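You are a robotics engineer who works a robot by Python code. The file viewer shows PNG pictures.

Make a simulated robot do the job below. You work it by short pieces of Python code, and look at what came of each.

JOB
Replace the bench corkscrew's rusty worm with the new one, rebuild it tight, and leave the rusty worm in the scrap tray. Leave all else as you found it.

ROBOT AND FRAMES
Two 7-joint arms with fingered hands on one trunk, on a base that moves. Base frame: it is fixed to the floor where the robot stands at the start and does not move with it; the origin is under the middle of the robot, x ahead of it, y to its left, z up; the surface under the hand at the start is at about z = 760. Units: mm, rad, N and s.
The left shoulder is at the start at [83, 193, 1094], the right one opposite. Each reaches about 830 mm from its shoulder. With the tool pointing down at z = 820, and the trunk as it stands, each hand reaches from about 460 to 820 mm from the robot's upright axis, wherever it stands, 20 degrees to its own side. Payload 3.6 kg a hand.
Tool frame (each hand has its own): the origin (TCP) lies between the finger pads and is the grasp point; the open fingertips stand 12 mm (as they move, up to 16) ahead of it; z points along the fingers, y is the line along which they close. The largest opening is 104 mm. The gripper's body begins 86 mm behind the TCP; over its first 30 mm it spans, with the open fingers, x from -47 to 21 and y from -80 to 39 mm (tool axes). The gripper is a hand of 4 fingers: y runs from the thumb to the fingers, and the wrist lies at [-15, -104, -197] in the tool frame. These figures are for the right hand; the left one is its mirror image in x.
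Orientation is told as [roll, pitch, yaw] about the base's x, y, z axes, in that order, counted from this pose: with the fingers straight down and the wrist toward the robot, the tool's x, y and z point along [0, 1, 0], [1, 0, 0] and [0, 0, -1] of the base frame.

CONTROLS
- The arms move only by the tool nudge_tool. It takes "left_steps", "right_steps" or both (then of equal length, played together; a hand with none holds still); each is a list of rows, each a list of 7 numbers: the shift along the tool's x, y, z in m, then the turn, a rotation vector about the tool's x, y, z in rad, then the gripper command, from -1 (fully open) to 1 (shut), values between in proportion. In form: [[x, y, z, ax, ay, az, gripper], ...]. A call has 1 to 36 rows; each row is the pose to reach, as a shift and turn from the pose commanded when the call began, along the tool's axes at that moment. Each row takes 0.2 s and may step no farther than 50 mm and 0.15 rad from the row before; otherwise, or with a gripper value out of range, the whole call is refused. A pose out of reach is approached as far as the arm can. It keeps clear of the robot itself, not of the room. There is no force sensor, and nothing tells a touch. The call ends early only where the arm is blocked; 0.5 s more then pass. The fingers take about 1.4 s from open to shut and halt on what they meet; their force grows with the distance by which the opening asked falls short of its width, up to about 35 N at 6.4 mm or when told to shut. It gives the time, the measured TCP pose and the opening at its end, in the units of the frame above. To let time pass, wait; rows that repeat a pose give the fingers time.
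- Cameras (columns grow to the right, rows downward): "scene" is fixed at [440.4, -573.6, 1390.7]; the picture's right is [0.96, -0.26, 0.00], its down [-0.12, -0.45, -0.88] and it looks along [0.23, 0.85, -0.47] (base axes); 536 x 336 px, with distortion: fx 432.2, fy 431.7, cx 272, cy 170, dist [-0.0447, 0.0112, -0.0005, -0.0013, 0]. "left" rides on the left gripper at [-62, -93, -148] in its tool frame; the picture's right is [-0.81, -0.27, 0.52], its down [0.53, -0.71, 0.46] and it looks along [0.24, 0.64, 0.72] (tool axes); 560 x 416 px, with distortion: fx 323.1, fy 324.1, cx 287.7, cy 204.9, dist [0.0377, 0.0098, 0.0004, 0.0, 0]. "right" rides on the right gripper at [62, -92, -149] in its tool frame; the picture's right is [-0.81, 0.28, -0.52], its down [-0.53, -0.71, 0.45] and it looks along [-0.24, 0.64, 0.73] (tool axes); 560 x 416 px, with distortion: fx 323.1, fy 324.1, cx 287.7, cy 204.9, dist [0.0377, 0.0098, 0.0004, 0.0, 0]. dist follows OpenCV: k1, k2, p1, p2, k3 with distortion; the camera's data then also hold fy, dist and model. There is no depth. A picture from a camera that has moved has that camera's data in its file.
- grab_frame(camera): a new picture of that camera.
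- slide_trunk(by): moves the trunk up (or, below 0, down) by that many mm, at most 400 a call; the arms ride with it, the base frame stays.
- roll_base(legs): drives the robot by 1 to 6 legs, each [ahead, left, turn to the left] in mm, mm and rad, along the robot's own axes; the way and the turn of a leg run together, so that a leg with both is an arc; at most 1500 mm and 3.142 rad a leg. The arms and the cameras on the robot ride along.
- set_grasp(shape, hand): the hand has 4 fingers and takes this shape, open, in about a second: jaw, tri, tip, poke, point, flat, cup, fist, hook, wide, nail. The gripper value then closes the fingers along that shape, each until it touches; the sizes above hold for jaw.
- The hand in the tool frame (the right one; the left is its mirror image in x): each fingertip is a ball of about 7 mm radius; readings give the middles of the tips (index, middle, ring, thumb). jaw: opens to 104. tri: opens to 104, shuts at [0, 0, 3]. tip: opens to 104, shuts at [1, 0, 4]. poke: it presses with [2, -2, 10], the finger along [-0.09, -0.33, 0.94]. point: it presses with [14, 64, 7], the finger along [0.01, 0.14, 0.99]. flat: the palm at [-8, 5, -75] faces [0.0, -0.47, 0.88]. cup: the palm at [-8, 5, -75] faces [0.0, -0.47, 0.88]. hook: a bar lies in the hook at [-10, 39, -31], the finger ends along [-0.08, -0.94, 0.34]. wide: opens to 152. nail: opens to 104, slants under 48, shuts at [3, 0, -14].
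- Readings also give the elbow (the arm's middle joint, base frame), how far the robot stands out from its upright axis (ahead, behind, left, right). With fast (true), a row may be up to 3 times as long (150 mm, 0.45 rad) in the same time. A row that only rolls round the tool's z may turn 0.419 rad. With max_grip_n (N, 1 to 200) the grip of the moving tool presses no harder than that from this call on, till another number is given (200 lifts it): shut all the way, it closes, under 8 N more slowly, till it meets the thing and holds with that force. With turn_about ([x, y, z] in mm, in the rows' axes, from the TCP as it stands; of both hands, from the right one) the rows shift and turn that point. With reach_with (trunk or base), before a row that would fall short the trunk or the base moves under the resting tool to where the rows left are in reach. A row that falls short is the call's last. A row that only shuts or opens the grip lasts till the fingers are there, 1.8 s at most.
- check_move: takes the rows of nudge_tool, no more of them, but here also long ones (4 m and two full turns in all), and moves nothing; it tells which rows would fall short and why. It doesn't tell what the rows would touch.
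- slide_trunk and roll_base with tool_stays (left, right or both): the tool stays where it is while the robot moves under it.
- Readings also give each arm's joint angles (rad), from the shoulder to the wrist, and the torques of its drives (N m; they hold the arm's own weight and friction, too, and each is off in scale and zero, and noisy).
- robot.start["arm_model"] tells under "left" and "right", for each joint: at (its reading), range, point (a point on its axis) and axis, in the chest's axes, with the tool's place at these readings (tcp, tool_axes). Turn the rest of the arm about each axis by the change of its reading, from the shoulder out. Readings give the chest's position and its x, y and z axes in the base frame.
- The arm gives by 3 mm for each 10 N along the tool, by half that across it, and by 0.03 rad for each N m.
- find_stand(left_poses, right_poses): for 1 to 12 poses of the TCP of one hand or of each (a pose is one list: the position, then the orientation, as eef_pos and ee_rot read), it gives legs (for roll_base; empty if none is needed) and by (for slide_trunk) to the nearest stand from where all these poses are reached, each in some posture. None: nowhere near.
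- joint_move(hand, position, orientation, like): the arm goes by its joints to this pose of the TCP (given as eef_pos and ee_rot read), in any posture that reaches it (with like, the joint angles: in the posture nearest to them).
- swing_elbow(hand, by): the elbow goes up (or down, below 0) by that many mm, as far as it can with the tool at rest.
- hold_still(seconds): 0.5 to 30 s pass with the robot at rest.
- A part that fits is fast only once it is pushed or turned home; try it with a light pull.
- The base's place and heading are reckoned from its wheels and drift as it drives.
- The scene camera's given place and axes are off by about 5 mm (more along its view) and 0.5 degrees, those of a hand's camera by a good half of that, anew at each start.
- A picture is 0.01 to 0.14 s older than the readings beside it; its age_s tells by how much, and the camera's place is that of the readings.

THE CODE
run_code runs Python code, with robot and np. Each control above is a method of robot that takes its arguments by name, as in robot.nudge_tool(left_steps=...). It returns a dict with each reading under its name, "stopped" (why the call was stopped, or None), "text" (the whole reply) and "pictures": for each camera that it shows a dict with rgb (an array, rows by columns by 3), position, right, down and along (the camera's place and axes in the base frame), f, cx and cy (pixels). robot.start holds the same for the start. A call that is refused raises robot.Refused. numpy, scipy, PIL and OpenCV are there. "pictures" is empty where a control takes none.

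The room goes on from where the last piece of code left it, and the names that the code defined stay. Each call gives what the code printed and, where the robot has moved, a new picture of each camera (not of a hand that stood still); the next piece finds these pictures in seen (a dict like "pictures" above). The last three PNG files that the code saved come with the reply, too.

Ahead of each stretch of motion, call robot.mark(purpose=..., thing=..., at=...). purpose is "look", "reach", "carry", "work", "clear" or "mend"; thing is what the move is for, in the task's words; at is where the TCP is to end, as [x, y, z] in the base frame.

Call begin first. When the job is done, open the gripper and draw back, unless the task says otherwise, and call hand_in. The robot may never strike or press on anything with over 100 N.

Request:
begin()

```text
The code runs in /workdir/runs/start0.
time: 0.0
left_eef_pos: [511.5, 307.3, 1120.6]
left_ee_rot: [0.0, -0.001, 0.0]
left_width: 103.5
left_shape: jaw
left_fingertips: [[-6.3, 58.0, 3.6], [10.9, 59.8, 3.9], [28.5, 60.3, 0.4], [-0.8, -59.2, 1.9]]
left_joint angles: [1.955, 0.932, -0.473, 1.826, 1.176, -2.011, 0.539]
left_joint torques: [9.8, 0.48, 3.41, 0.24, -0.33, 0.92, 0.13]
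left_elbow: [282.0, 439.3, 1083.0]
right_eef_pos: [465.6, -150.9, 1070.3]
right_ee_rot: [0.0, -0.001, 0.0]
right_width: 103.6
right_shape: jaw
right_fingertips: [[6.0, 57.8, 4.0], [-11.1, 58.4, 4.3], [-27.9, 58.9, 0.0], [-0.1, -58.8, 1.8]]
right_joint angles: [2.073, 0.771, -0.81, 2.182, -1.887, 2.007, -1.998]
right_joint torques: [13.69, 0.02, 5.78, -3.42, -0.51, -0.26, 0.06]
right_elbow: [319.1, -394.1, 1096.4]
trunk travel left (down, up): [-325.0, 211.0]
robot x, y, heading: [0.5, -3.2, -0.001]
stands out: [587.0, 279.0, 513.0, 470.0]
chest position: [66.0, 0.4, 1105.1]
chest axes: [[0.8388, 0.0, -0.5444], [0.0, 1.0, 0.0], [0.5444, 0.0, 0.8388]]
at 0 s; pictures: scene, right, left
```

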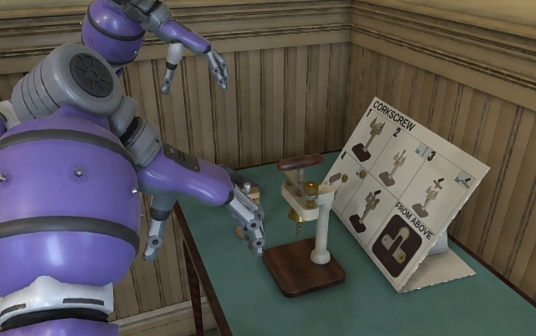

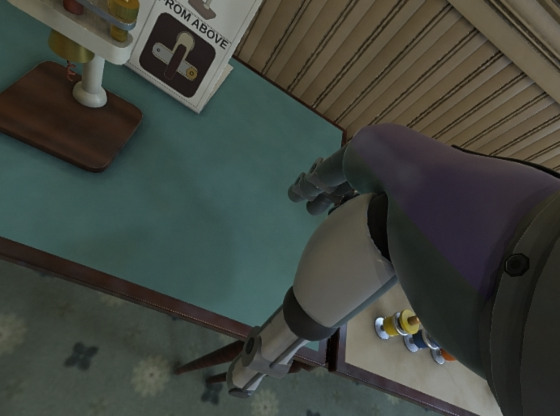

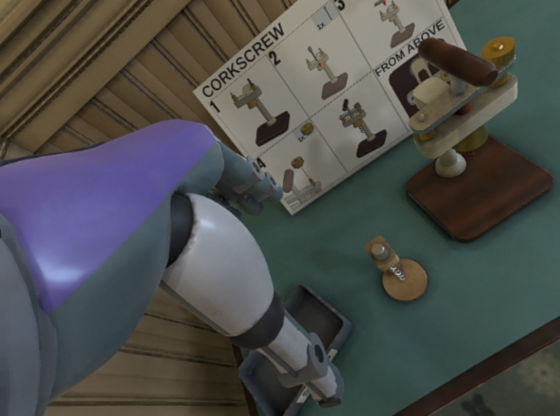

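```python
from PIL import Image
import cv2, json
S=robot.start
print(S.keys())
print(S['arm_model'])
for k,p in S['pictures'].items():
    print(k,{a:b for a,b in p.items() if a!='rgb'})
def up(p,name,box=None,s=3):
    im=p['rgb'] if isinstance(p,dict) else p
    if box: im=im[box[1]:box[3],box[0]:box[2]]
    Image.fromarray(cv2.resize(np.ascontiguousarray(im),None,fx=s,fy=s,interpolation=cv2.INTER_CUBIC)).save(name)
P0=S['pictures']
up(P0['scene'],'a.png',(220,80,500,310),5)
up(P0['left'],'b.png',(180,0,560,330),4)
up(P0['right'],'c.png',(0,0,280,200),5)
```

```text
dict_keys(['stopped', 'text', 'time', 'left_eef_pos', 'left_ee_rot', 'left_width', 'left_shape', 'left_fingertips', 'left_joint angles', 'left_joint torques', 'left_elbow', 'right_eef_pos', 'right_ee_rot', 'right_width', 'right_shape', 'right_fingertips', 'right_joint angles', 'right_joint torques', 'right_elbow', 'trunk travel left (down, up)', 'robot x, y, heading', 'stands out', 'chest position', 'chest axes', 'pictures', 'arm_model'])
{'left': {'at': [1.95547, 0.93235, -0.47333, 1.82509, 1.17705, -2.0101, 0.53966], 'range': [[-1.15192, 2.96706], [-0.40143, 2.56563], [-2.56563, 2.56563], [0.03491, 2.51327], [-2.86234, 2.86234], [-2.00713, 2.00713], [-3.00197, 3.00197]], 'point': [[20.0, 124.6, 0.0], [20.0, 192.6, 0.0], [71.7, 267.8, 20.9], [192.5, 435.2, 97.8], [195.8, 413.0, 191.9], [169.6, 322.0, 363.3], [221.2, 322.0, 344.5]], 'axis': [[0.0, -1.0, 0.0], [-0.3753, 0.0, 0.9269], [-0.5524, -0.803, -0.2237], [0.8336, -0.5304, -0.1543], [0.1339, 0.465, -0.8751], [-0.1751, -0.8581, -0.4827], [-0.9397, -0.0005, 0.3419]], 'slides': [False, False, False, False, False, False, False], 'tcp': [364.6, 307.1, 254.7], 'tool_axes': [[-0.0006, 1.0, -0.0001], [0.8386, 0.0006, 0.5448], [0.5448, 0.0002, -0.8386]]}, 'right':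 {'at': [2.07275, 0.77178, -0.81071, 2.18096, -1.88688, 2.00643, -1.99788], 'range': [[-1.15192, 2.96706], [-0.40143, 2.56563], [-2.56563, 2.56563], [0.03491, 2.51327], [-2.86234, 2.86234], [-2.00713, 2.00713], [-3.00197, 3.00197]], 'point': [[20.0, -124.6, 0.0], [20.0, -192.6, 0.0], [78.8, -257.9, 32.3], [219.3, -395.1, 132.3], [211.4, -327.0, 200.5], [158.8, -165.4, 297.7], [210.5, -165.4, 279.0]], 'axis': [[0.0, -1.0, 0.0], [0.4812, 0.0, -0.8766], [0.6282, -0.6975, 0.3448], [-0.77, -0.4938, 0.4041], [-0.2685, 0.8253, 0.4968], [-0.3108, 0.4139, -0.8556], [0.9399, 0.0, -0.3415]], 'slides': [False, False, False, False, False, False, False], 'tcp': [353.9, -150.4, 189.3], 'tool_axes': [[-0.0001, 1.0, -0.0003], [0.8383, 0.0002, 0.5451], [0.5451, -0.0002, -0.8383]]}}
scene {'position': array([ 440.4, -573.6, 1390.7]), 'right': array([ 0.9644, -0.2644,  0.    ]), 'down': array([-0.1238, -0.4515, -0.8836]), 'along': array([ 0.2337,  0.8522, -0.4682]), 'f': 432.2, 'cx': 272.0, 'cy': 170.0, 'fy': 431.7, 'dist': array([-0.0447,  0.0112, -0.0005, -0.0013,  0.    ]), 'model': 'radial', 'age_s': 0.105}
right {'position': array([ 371.9,  -87.1, 1218.8]), 'right': array([ 0.2742, -0.8099,  0.5185]), 'down': array([-0.7131, -0.533 , -0.4555]), 'along': array([ 0.6454, -0.2449, -0.7237]), 'f': 323.1, 'cx': 287.7, 'cy': 204.9, 'fy': 324.1, 'dist': array([0.0377, 0.0098, 0.0004, 0.    , 0.    ]), 'model': 'radial', 'age_s': 0.02}
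left {'position': array([ 418.2,  245.3, 1268.5]), 'right': array([-0.2736, -0.8106, -0.5178]), 'down': array([-0.7132,  0.5321, -0.4563]), 'along': array([ 0.6453,  0.2445, -0.7237]), 'f': 323.1, 'cx': 287.7, 'cy': 204.9, 'fy': 324.1, 'dist': array([0.0377, 0.0098, 0.0004, 0.    , 0.    ]), 'model': 'radial', 'age_s': 0.043}
at 0 s; pictures: a.png, b.png, c.png
```

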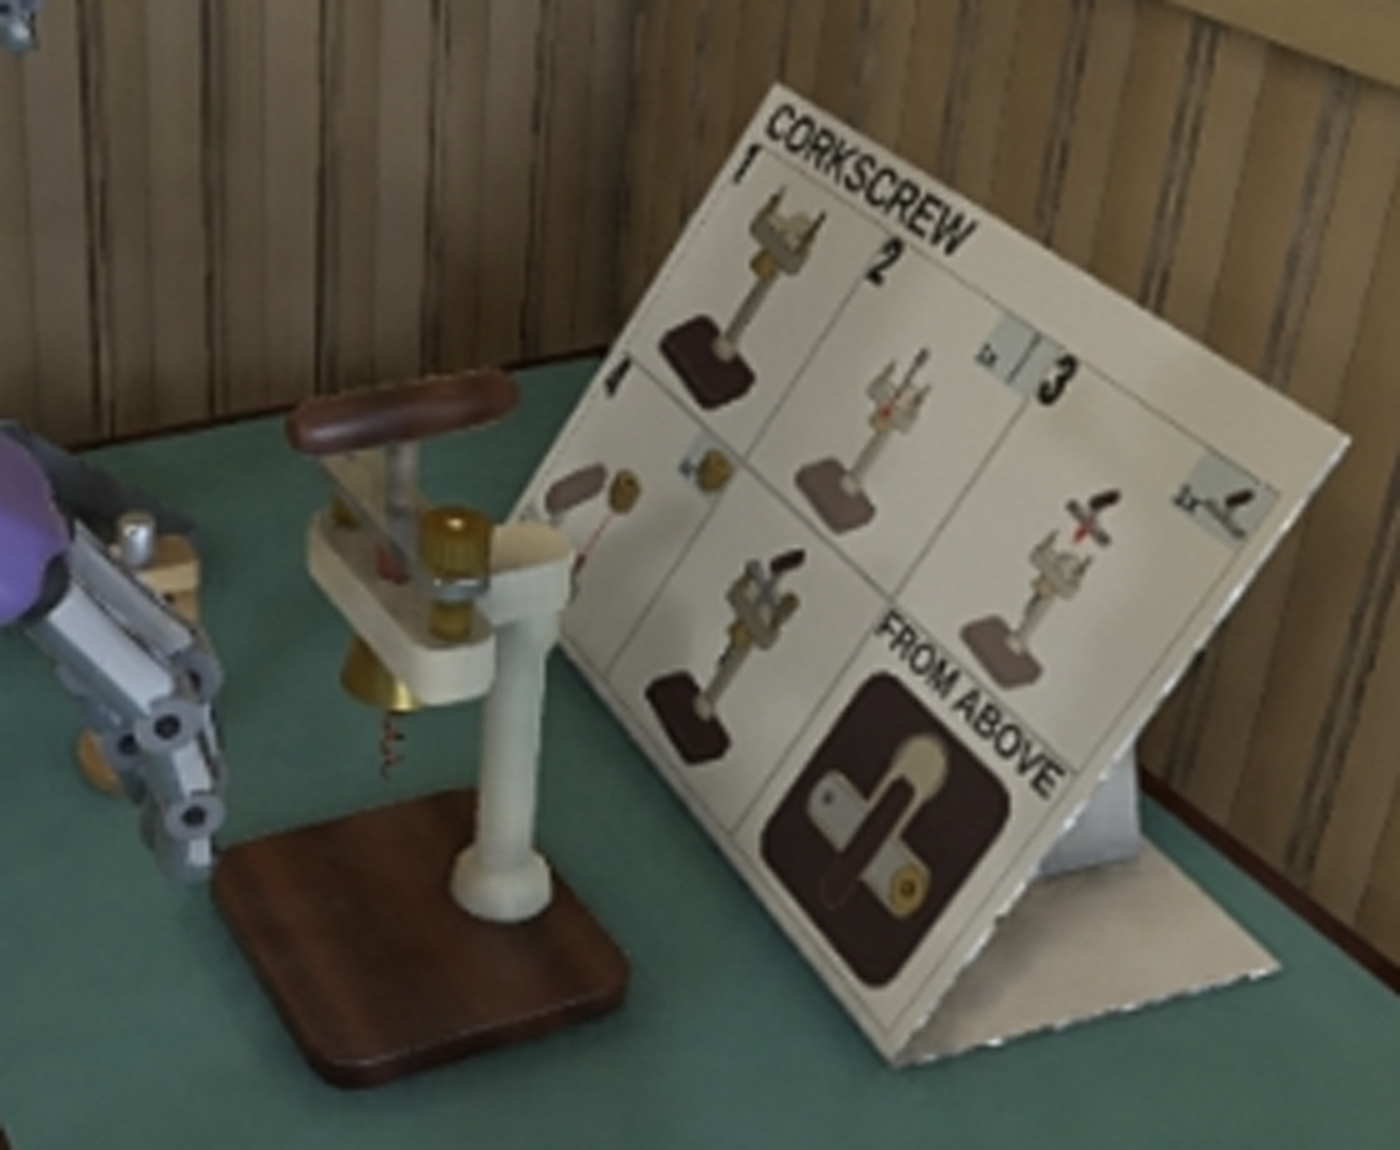

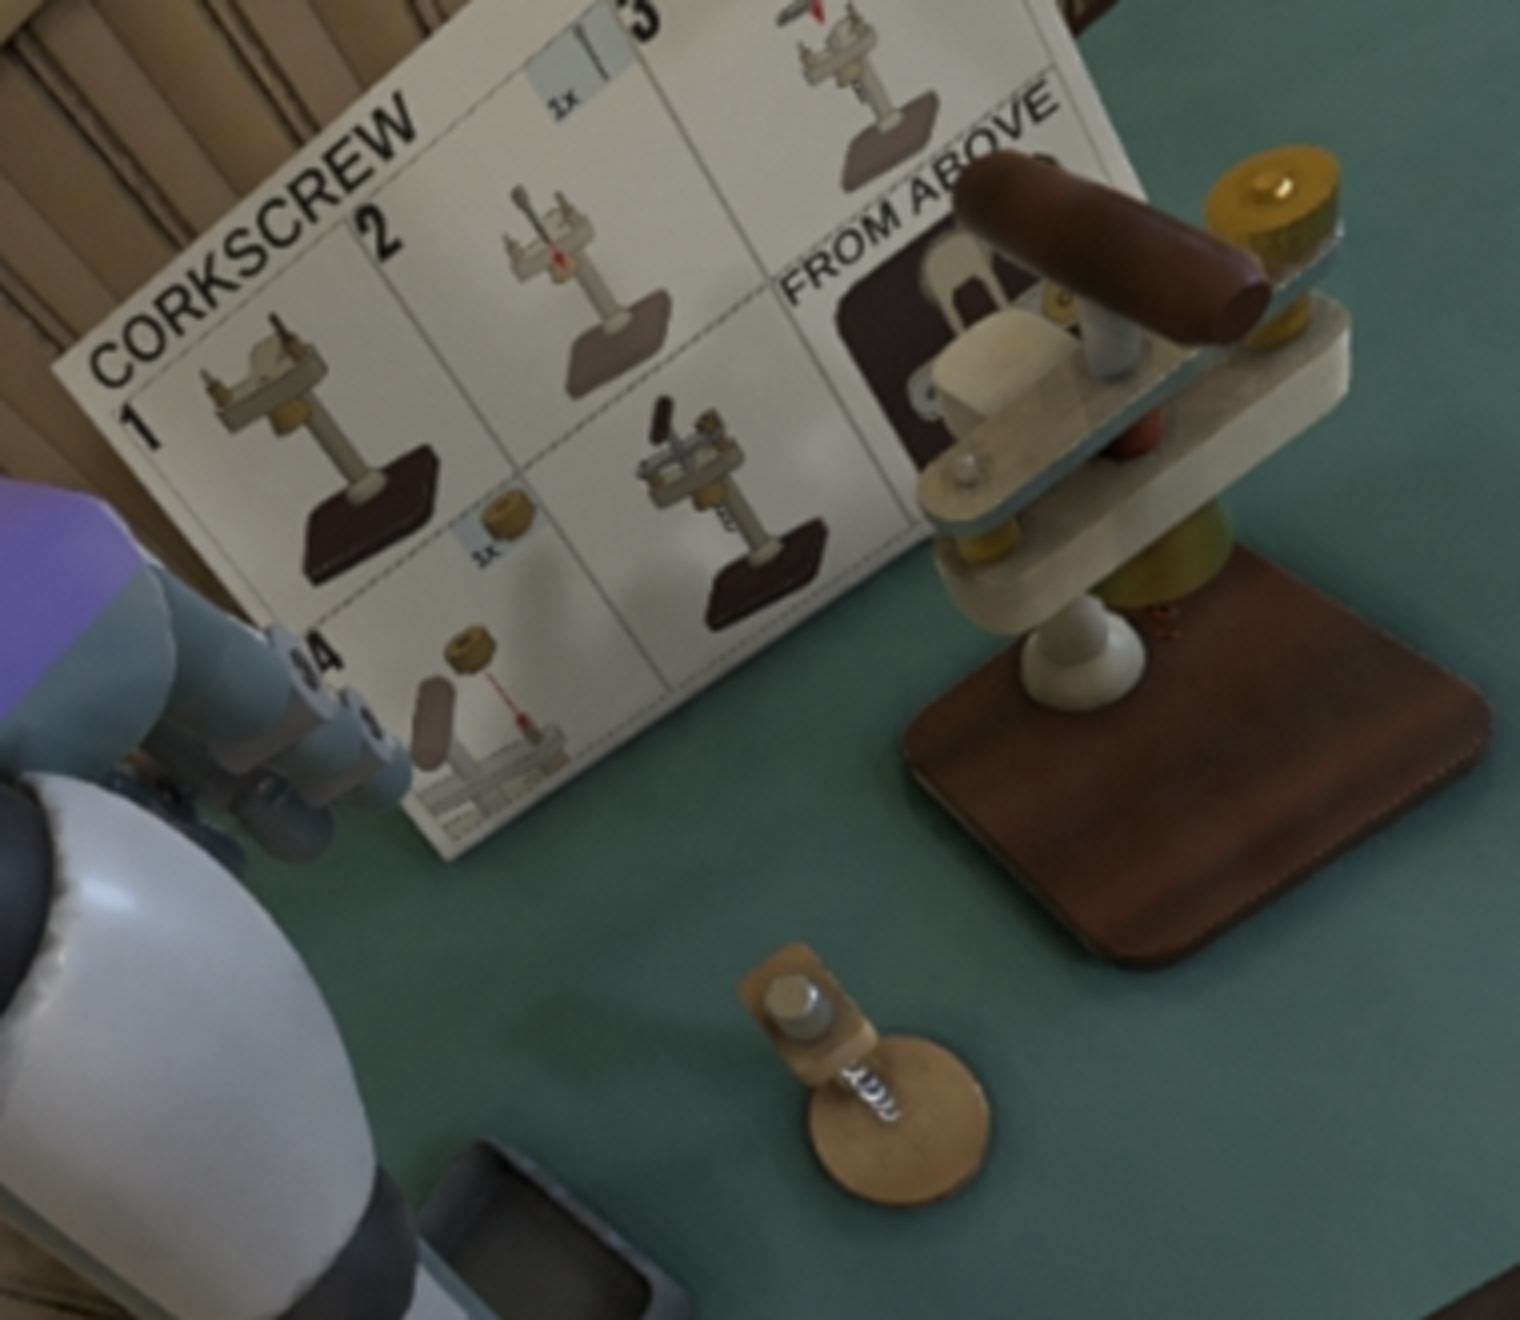

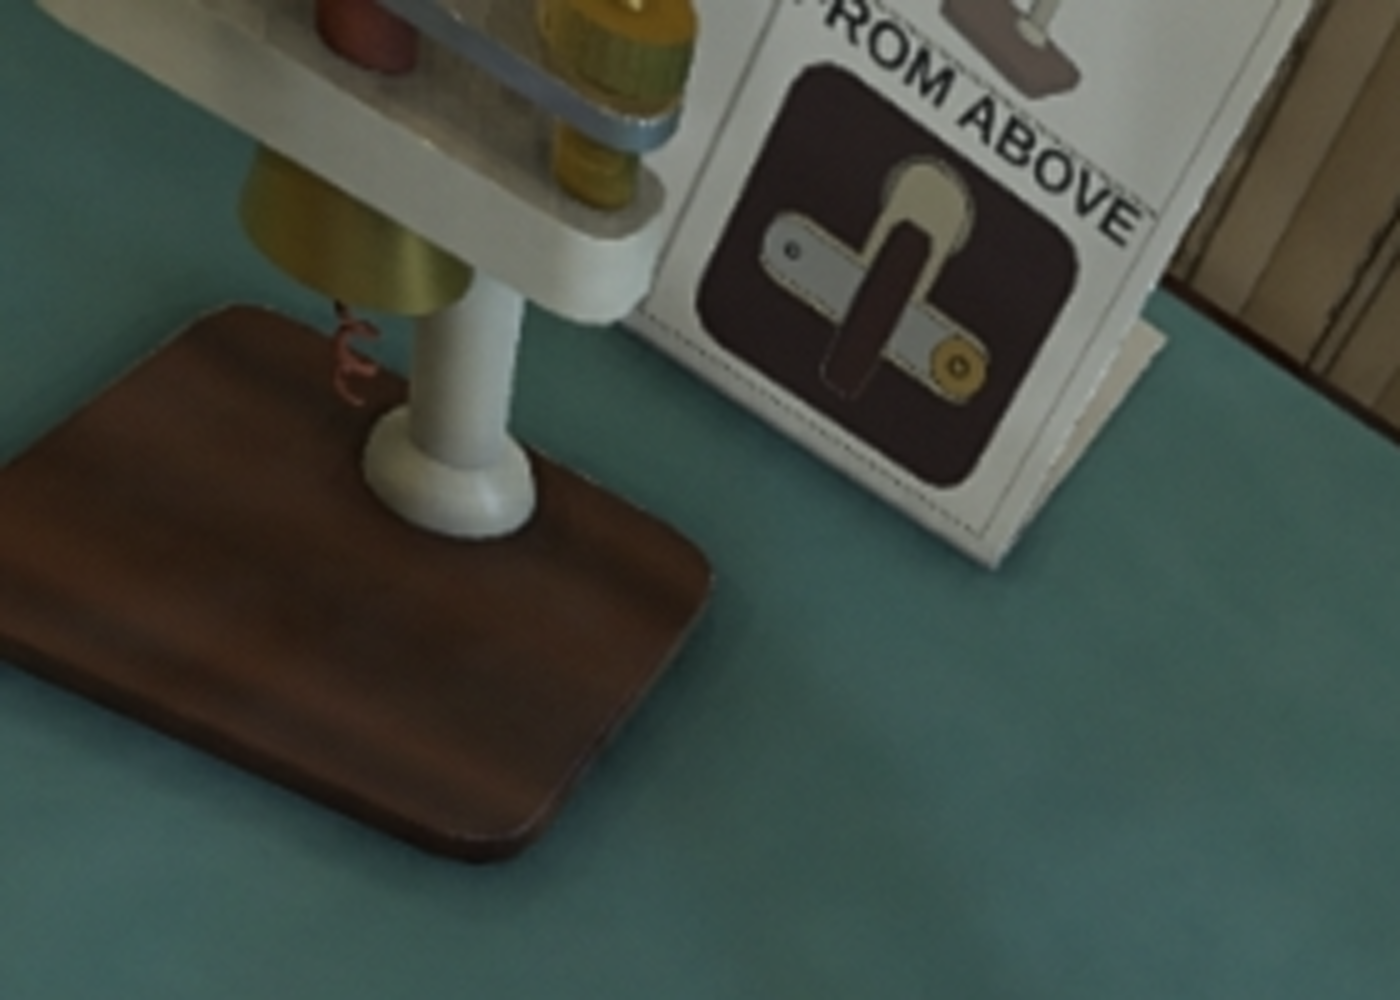

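```python
from scipy.spatial.transform import Rotation as Rot
from scipy.optimize import least_squares
np.set_printoptions(precision=2,suppress=True,linewidth=160)
def Kof(p): return np.array([[p['f'],0,p['cx']],[0,p.get('fy',p['f']),p['cy']],[0,0,1.]])
def Rof(p):
    R=np.array([p['right'],p['down'],p['along']],float)
    u,s,vt=np.linalg.svd(R); return u@vt
def ray(p,uv):
    n=cv2.undistortPoints(np.array([[uv]],float),Kof(p),np.array(p['dist'],float))[0,0]
    d=Rof(p).T@np.array([n[0],n[1],1]); return np.array(p['position'],float),d/np.linalg.norm(d)
def proj(p,X):
    X=np.atleast_2d(np.array(X,float)); Xc=(X-p['position'])@Rof(p).T
    uv,_=cv2.projectPoints(Xc,np.zeros(3),np.zeros(3),Kof(p),np.array(p['dist'],float)); return uv[:,0].squeeze()
def onz(p,uv,z):
    o,d=ray(p,uv); return o+d*(z-o[2])/d[2]
def tri(*obs):
    A=np.zeros((3,3));b=np.zeros(3)
    for p,uv in obs:
        o,d=ray(p,uv);M=np.eye(3)-np.outer(d,d);A+=M;b+=M@o
    X=np.linalg.solve(A,b)
    return X,[np.round(proj(p,X)-uv,1) for p,uv in obs]
def avg(cam,n=6):
    ims=[]
    for i in range(n):
        r=robot.grab_frame(camera=cam); p=r['pictures'][cam] if 'pictures' in r else r
        ims.append(p['rgb'].astype(float))
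    q=dict(p); q['rgb']=np.clip(np.mean(ims,0),0,255).astype(np.uint8); return q
def zoom(p,name,box,s=8,gamma=1.0,step=10,pts=None,lines=None):
    im=p['rgb'][box[1]:box[3],box[0]:box[2]].astype(np.float32)/255
    im=cv2.resize(im,None,fx=s,fy=s,interpolation=cv2.INTER_CUBIC)
    im=(np.clip(im,0,1)**gamma*255).astype(np.uint8).copy()
    f=lambda u,v:(int(round((u-box[0]+.5)*s-.5)),int(round((v-box[1]+.5)*s-.5)))
    if step:
        for u in range(-(-box[0]//step)*step,box[2],step):
            x=f(u,0)[0]; cv2.line(im,(x,0),(x,10),(255,255,0),1); cv2.putText(im,str(u),(x-12,22),0,.4,(255,255,0),1)
        for v in range(-(-box[1]//step)*step,box[3],step):
            y=f(0,v)[1]; cv2.line(im,(0,y),(10,y),(255,255,0),1); cv2.putText(im,str(v),(12,y+4),0,.4,(255,255,0),1)
    if pts is not None:
        for u,v in np.atleast_2d(pts): cv2.circle(im,f(u,v),2,(255,0,255),-1)
    if lines is not None:
        for L in lines:
            cv2.polylines(im,[np.array([f(u,v) for u,v in L],np.int32)],False,(0,255,255),1,cv2.LINE_AA)
    Image.fromarray(im).save(name)
A0={c:avg(c) for c in ['scene','left','right']}
zoom(A0['left'],'a.png',(220,270,380,416),8,.6)
zoom(A0['left'],'b.png',(390,20,540,190),8,.7)
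zoom(A0['scene'],'c.png',(225,140,355,300),8,.7)
```

```text
at 0 s; pictures: a.png, b.png, c.png
```

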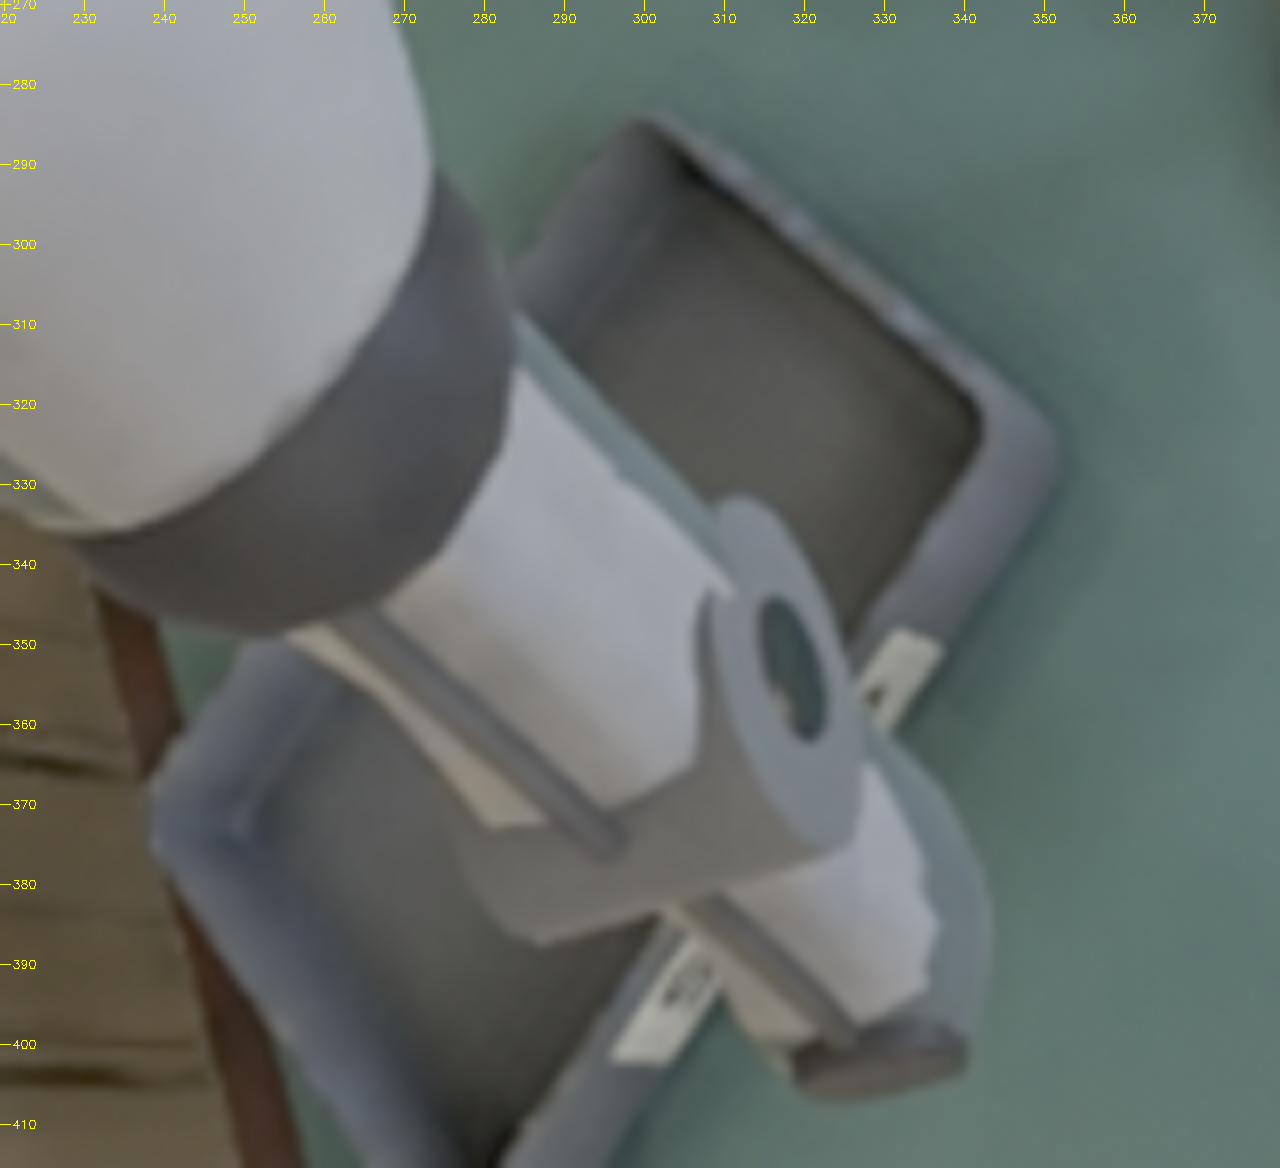

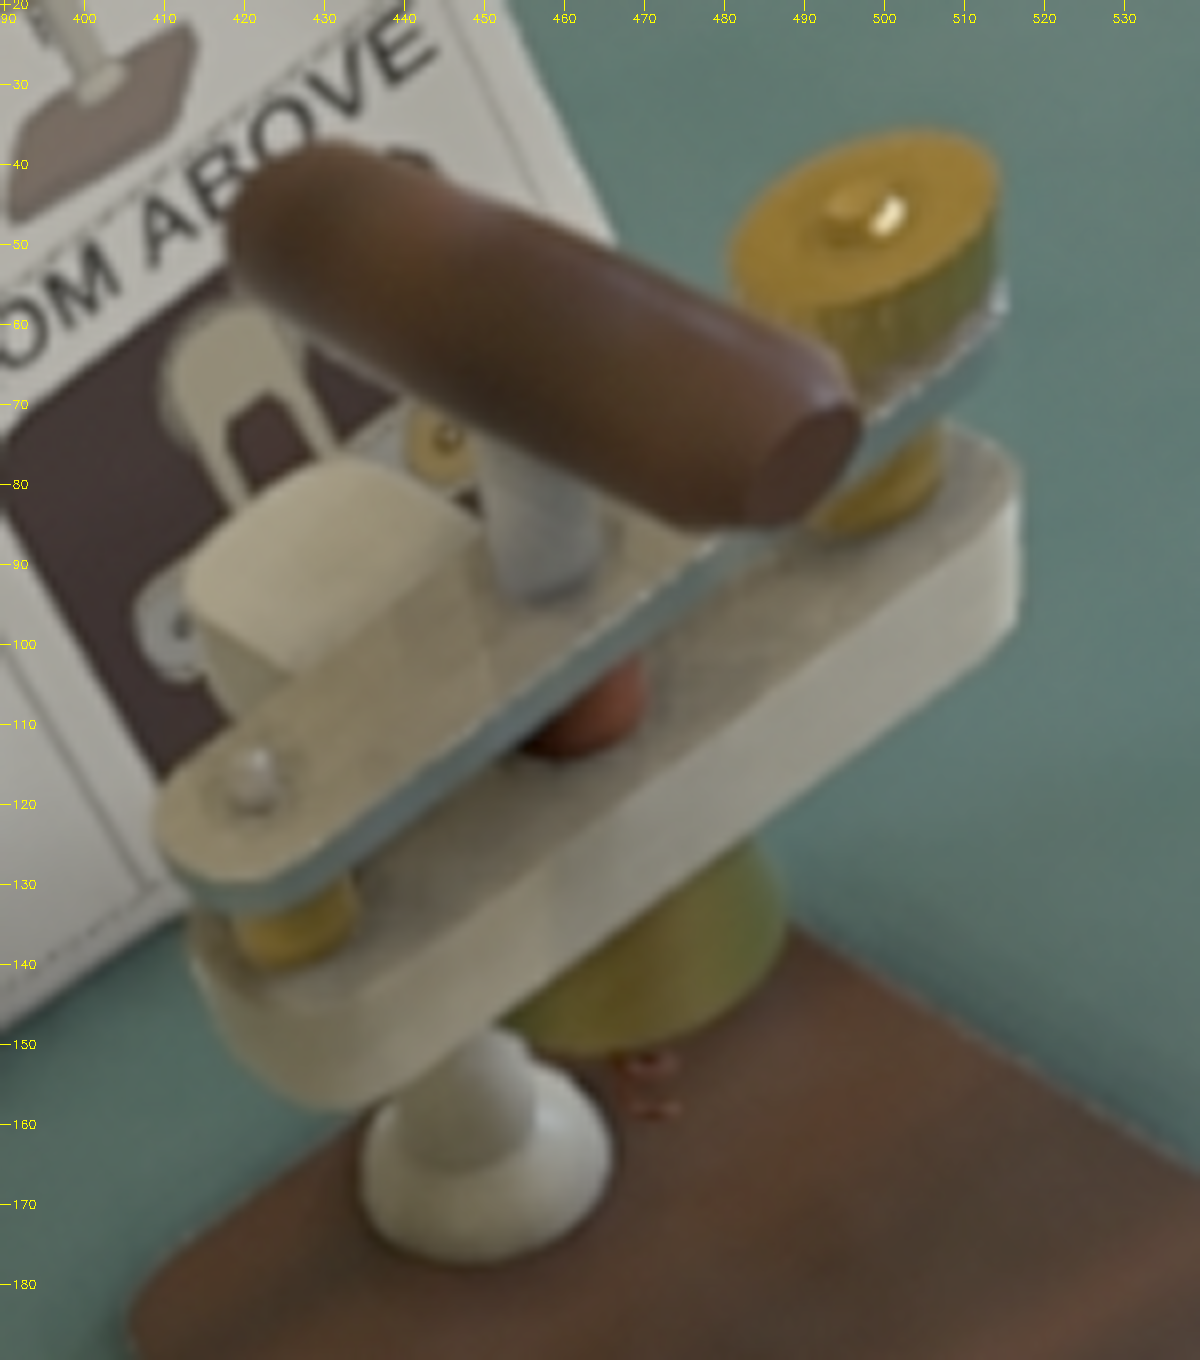

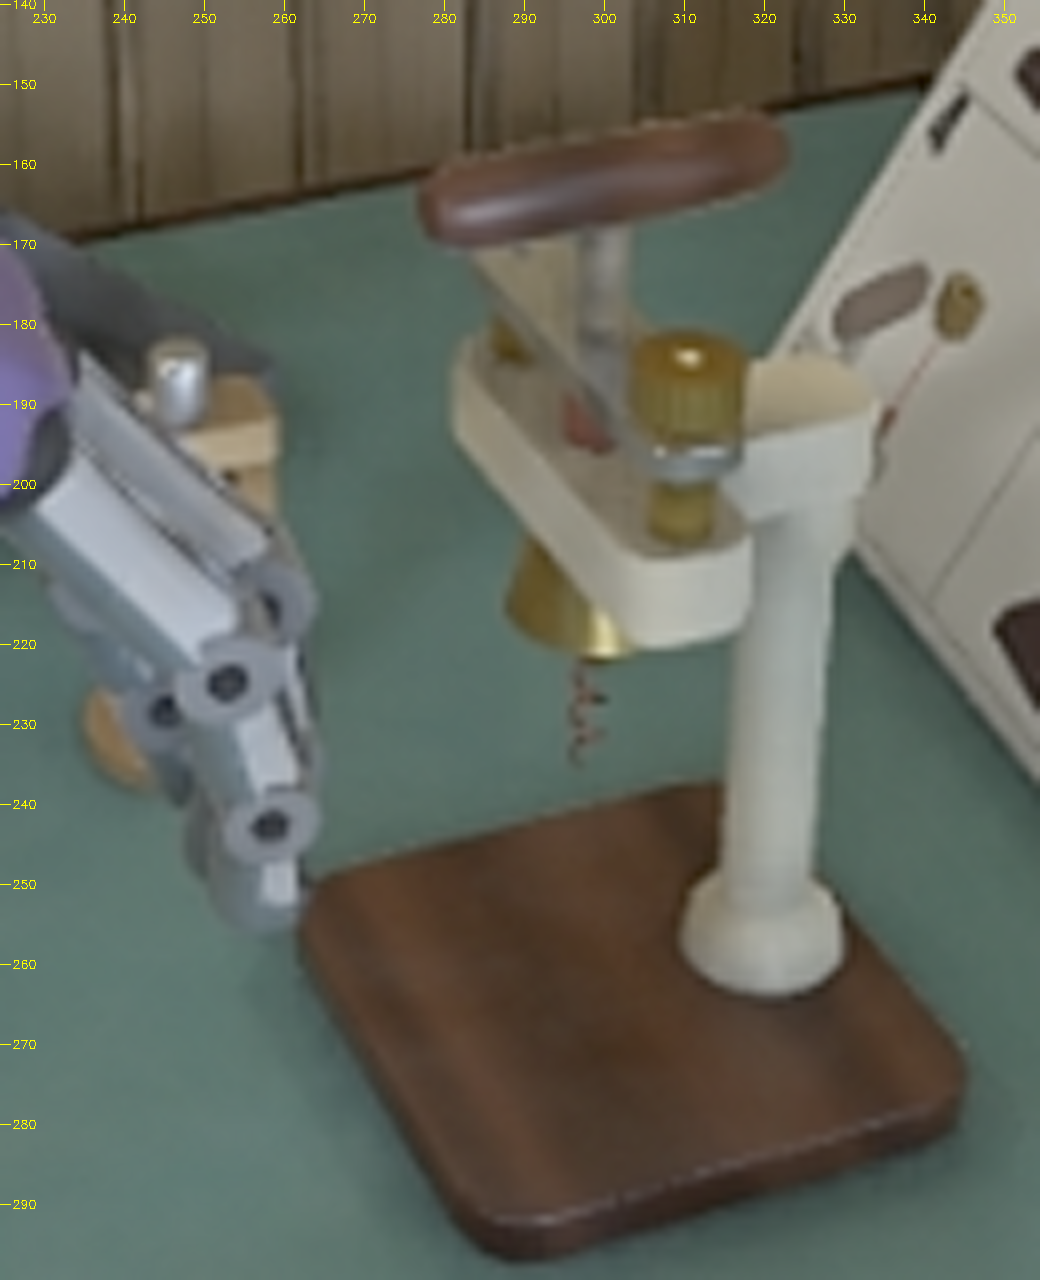

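```python
L,Sc,Rr=A0['left'],A0['scene'],A0['right']
zoom(Rr,'a.png',(0,0,160,180),7,.7)
zoom(L,'b.png',(345,220,445,320),10,.7)
print('nut top',tri((L,(497.5,46.8)),(Sc,(310.7,184.8))))
print('new worm top',tri((L,(377.5,248.5)),(Sc,(246.8,183.5))))
print('handle near end',tri((L,(490,77.5)),(Sc,(277.5,165.5))))
print('worm tip',tri((L,(472,159)),(Sc,(297,235)),(Rr,(71,80))))
print('col base',tri((L,(450,163)),(Sc,(319.8,257)),(Rr,(90,95))))
for n,uv in dict(t1=(301,284),t2=(349,322),t3=(238,372),lab=(318,377)).items(): print(n,onz(L,uv,760),onz(L,uv,785))
print('stand base',onz(L,(404.5,279),765))
for uv in [(403,186),(465,243),(556,180),(485,133)]: print(onz(L,uv,775))
for uv in [(292,213),(215,0)]: print(onz(L,uv,760))
```

```text
nut top (array([689.68,  72.44, 992.81]), [array([-1.6, -1.8]), array([-0.9,  1. ])])
new worm top (array([612.71, 282.6 , 892.23]), [array([-1. , -1.4]), array([-0.8,  0.5])])
handle near end (array([ 637.63,  113.41, 1019.66]), [array([-1.8, -2. ]), array([-0.9,  0.9])])
worm tip (array([681.94, 118.12, 846.19]), [array([-0.5, -0.7]), array([-1.1,  1.5]), array([ 0.1, -2.3])])
col base (array([739.73, 124.64, 772.12]), [array([-0.1,  1.1]), array([-0.9,  0.6]), array([ 2. , -1.5])])
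t1 [691.75 447.7  760.  ] [678.3  437.75 785.  ]
t2 [592.63 391.22 760.  ] [584.05 384.05 785.  ]
t3 [605.74 615.5  760.  ] [596.52 597.3  785.  ]
lab [541.83 470.88 760.  ] [535.75 459.79 785.  ]
stand base [609.72 282.23 765.  ]
[748.47 203.71 775.  ]
[611.64 183.17 775.  ]
[631.22  44.95 775.  ]
[754.29  56.09 775.  ]
[845.76 414.56 760.  ]
[2211.82  390.55  760.  ]
at 0 s; pictures: a.png, b.png
```

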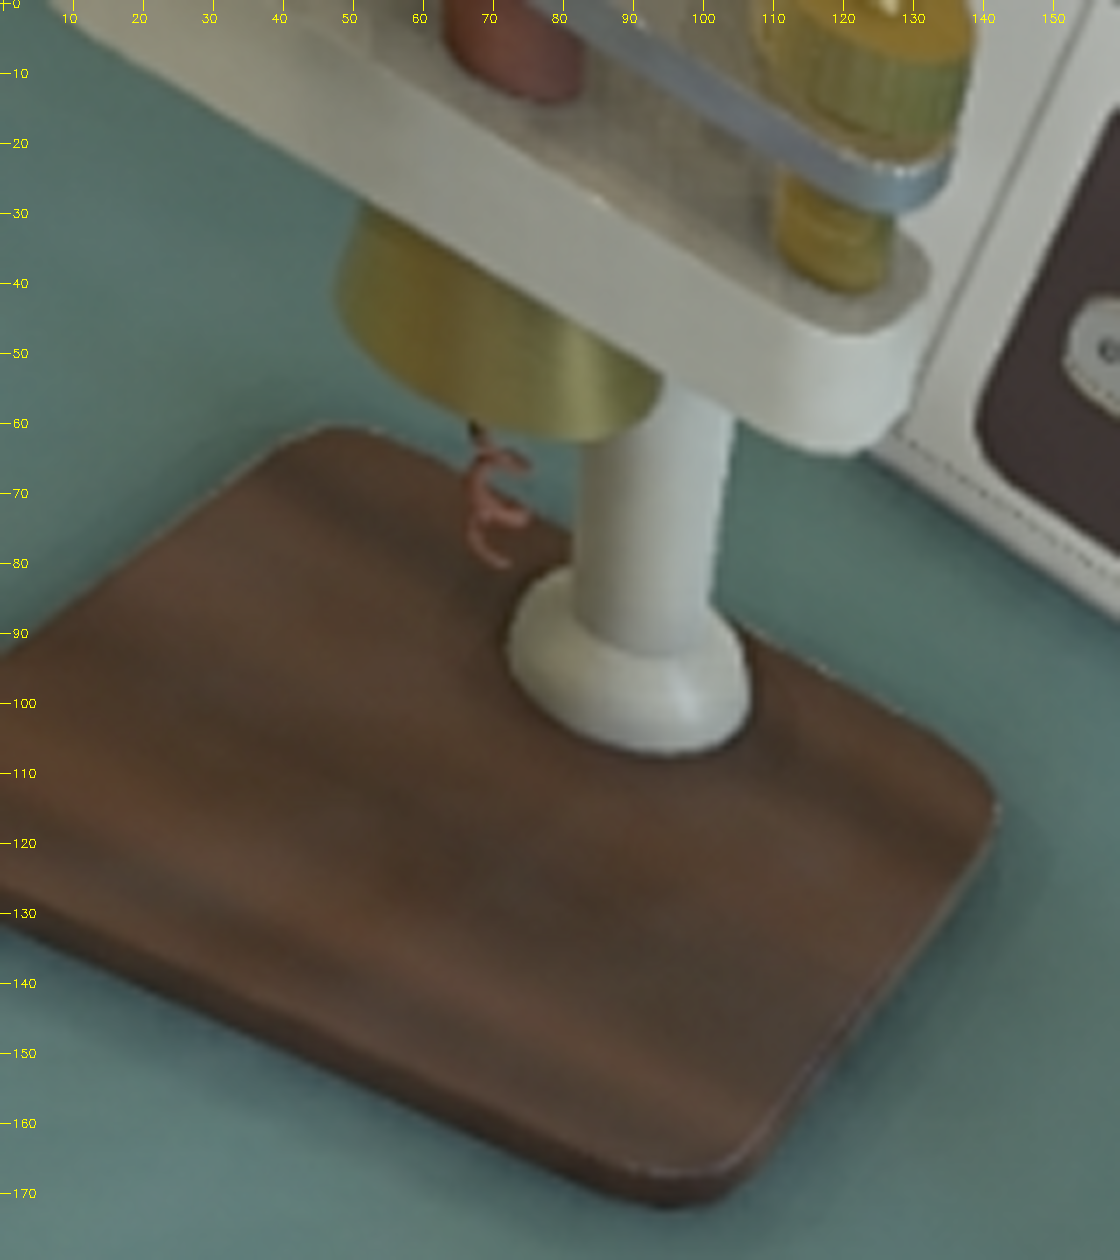

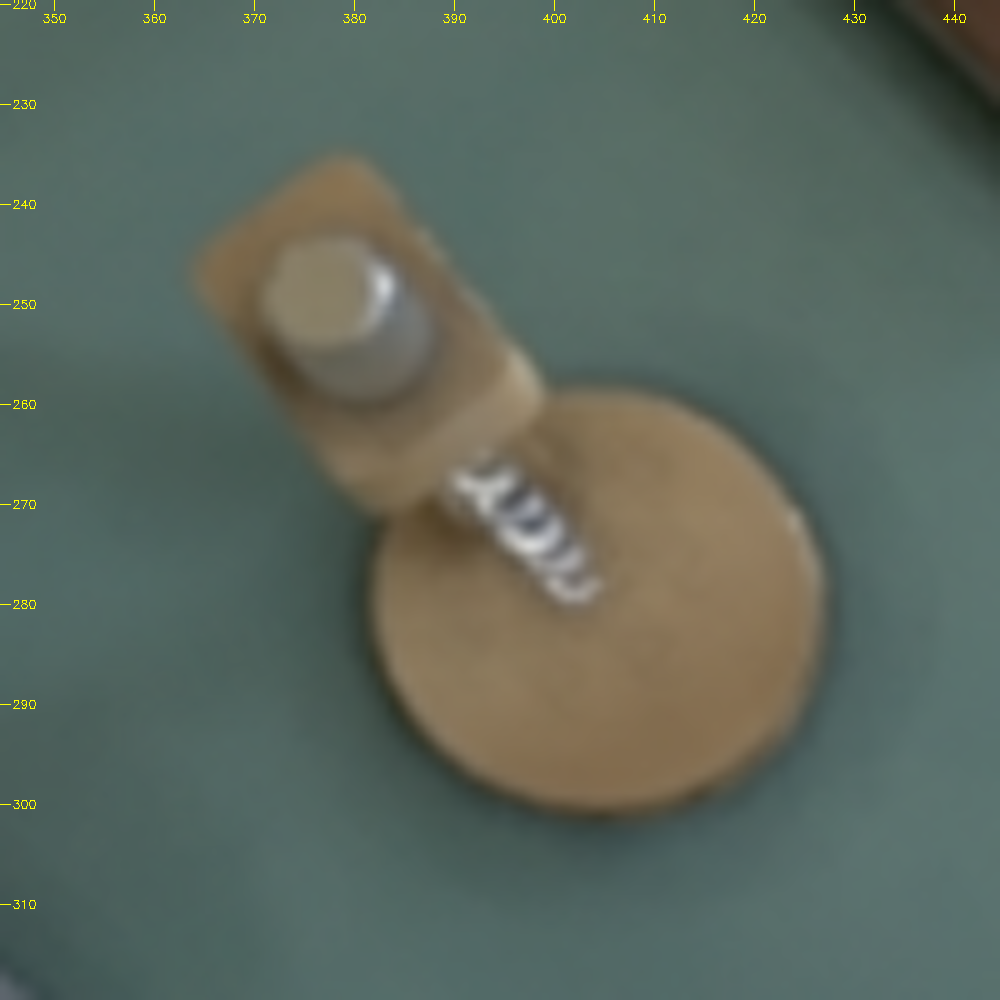

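```python
zoom(L,'a.png',(215,30,345,130),10,.8,step=0)
zoom(L,'b.png',(270,90,400,215),10,.8,step=0)
zoom(Sc,'c.png',(350,100,480,220),10,.8,step=0)
```

```text
at 0 s; pictures: a.png, b.png, c.png
```

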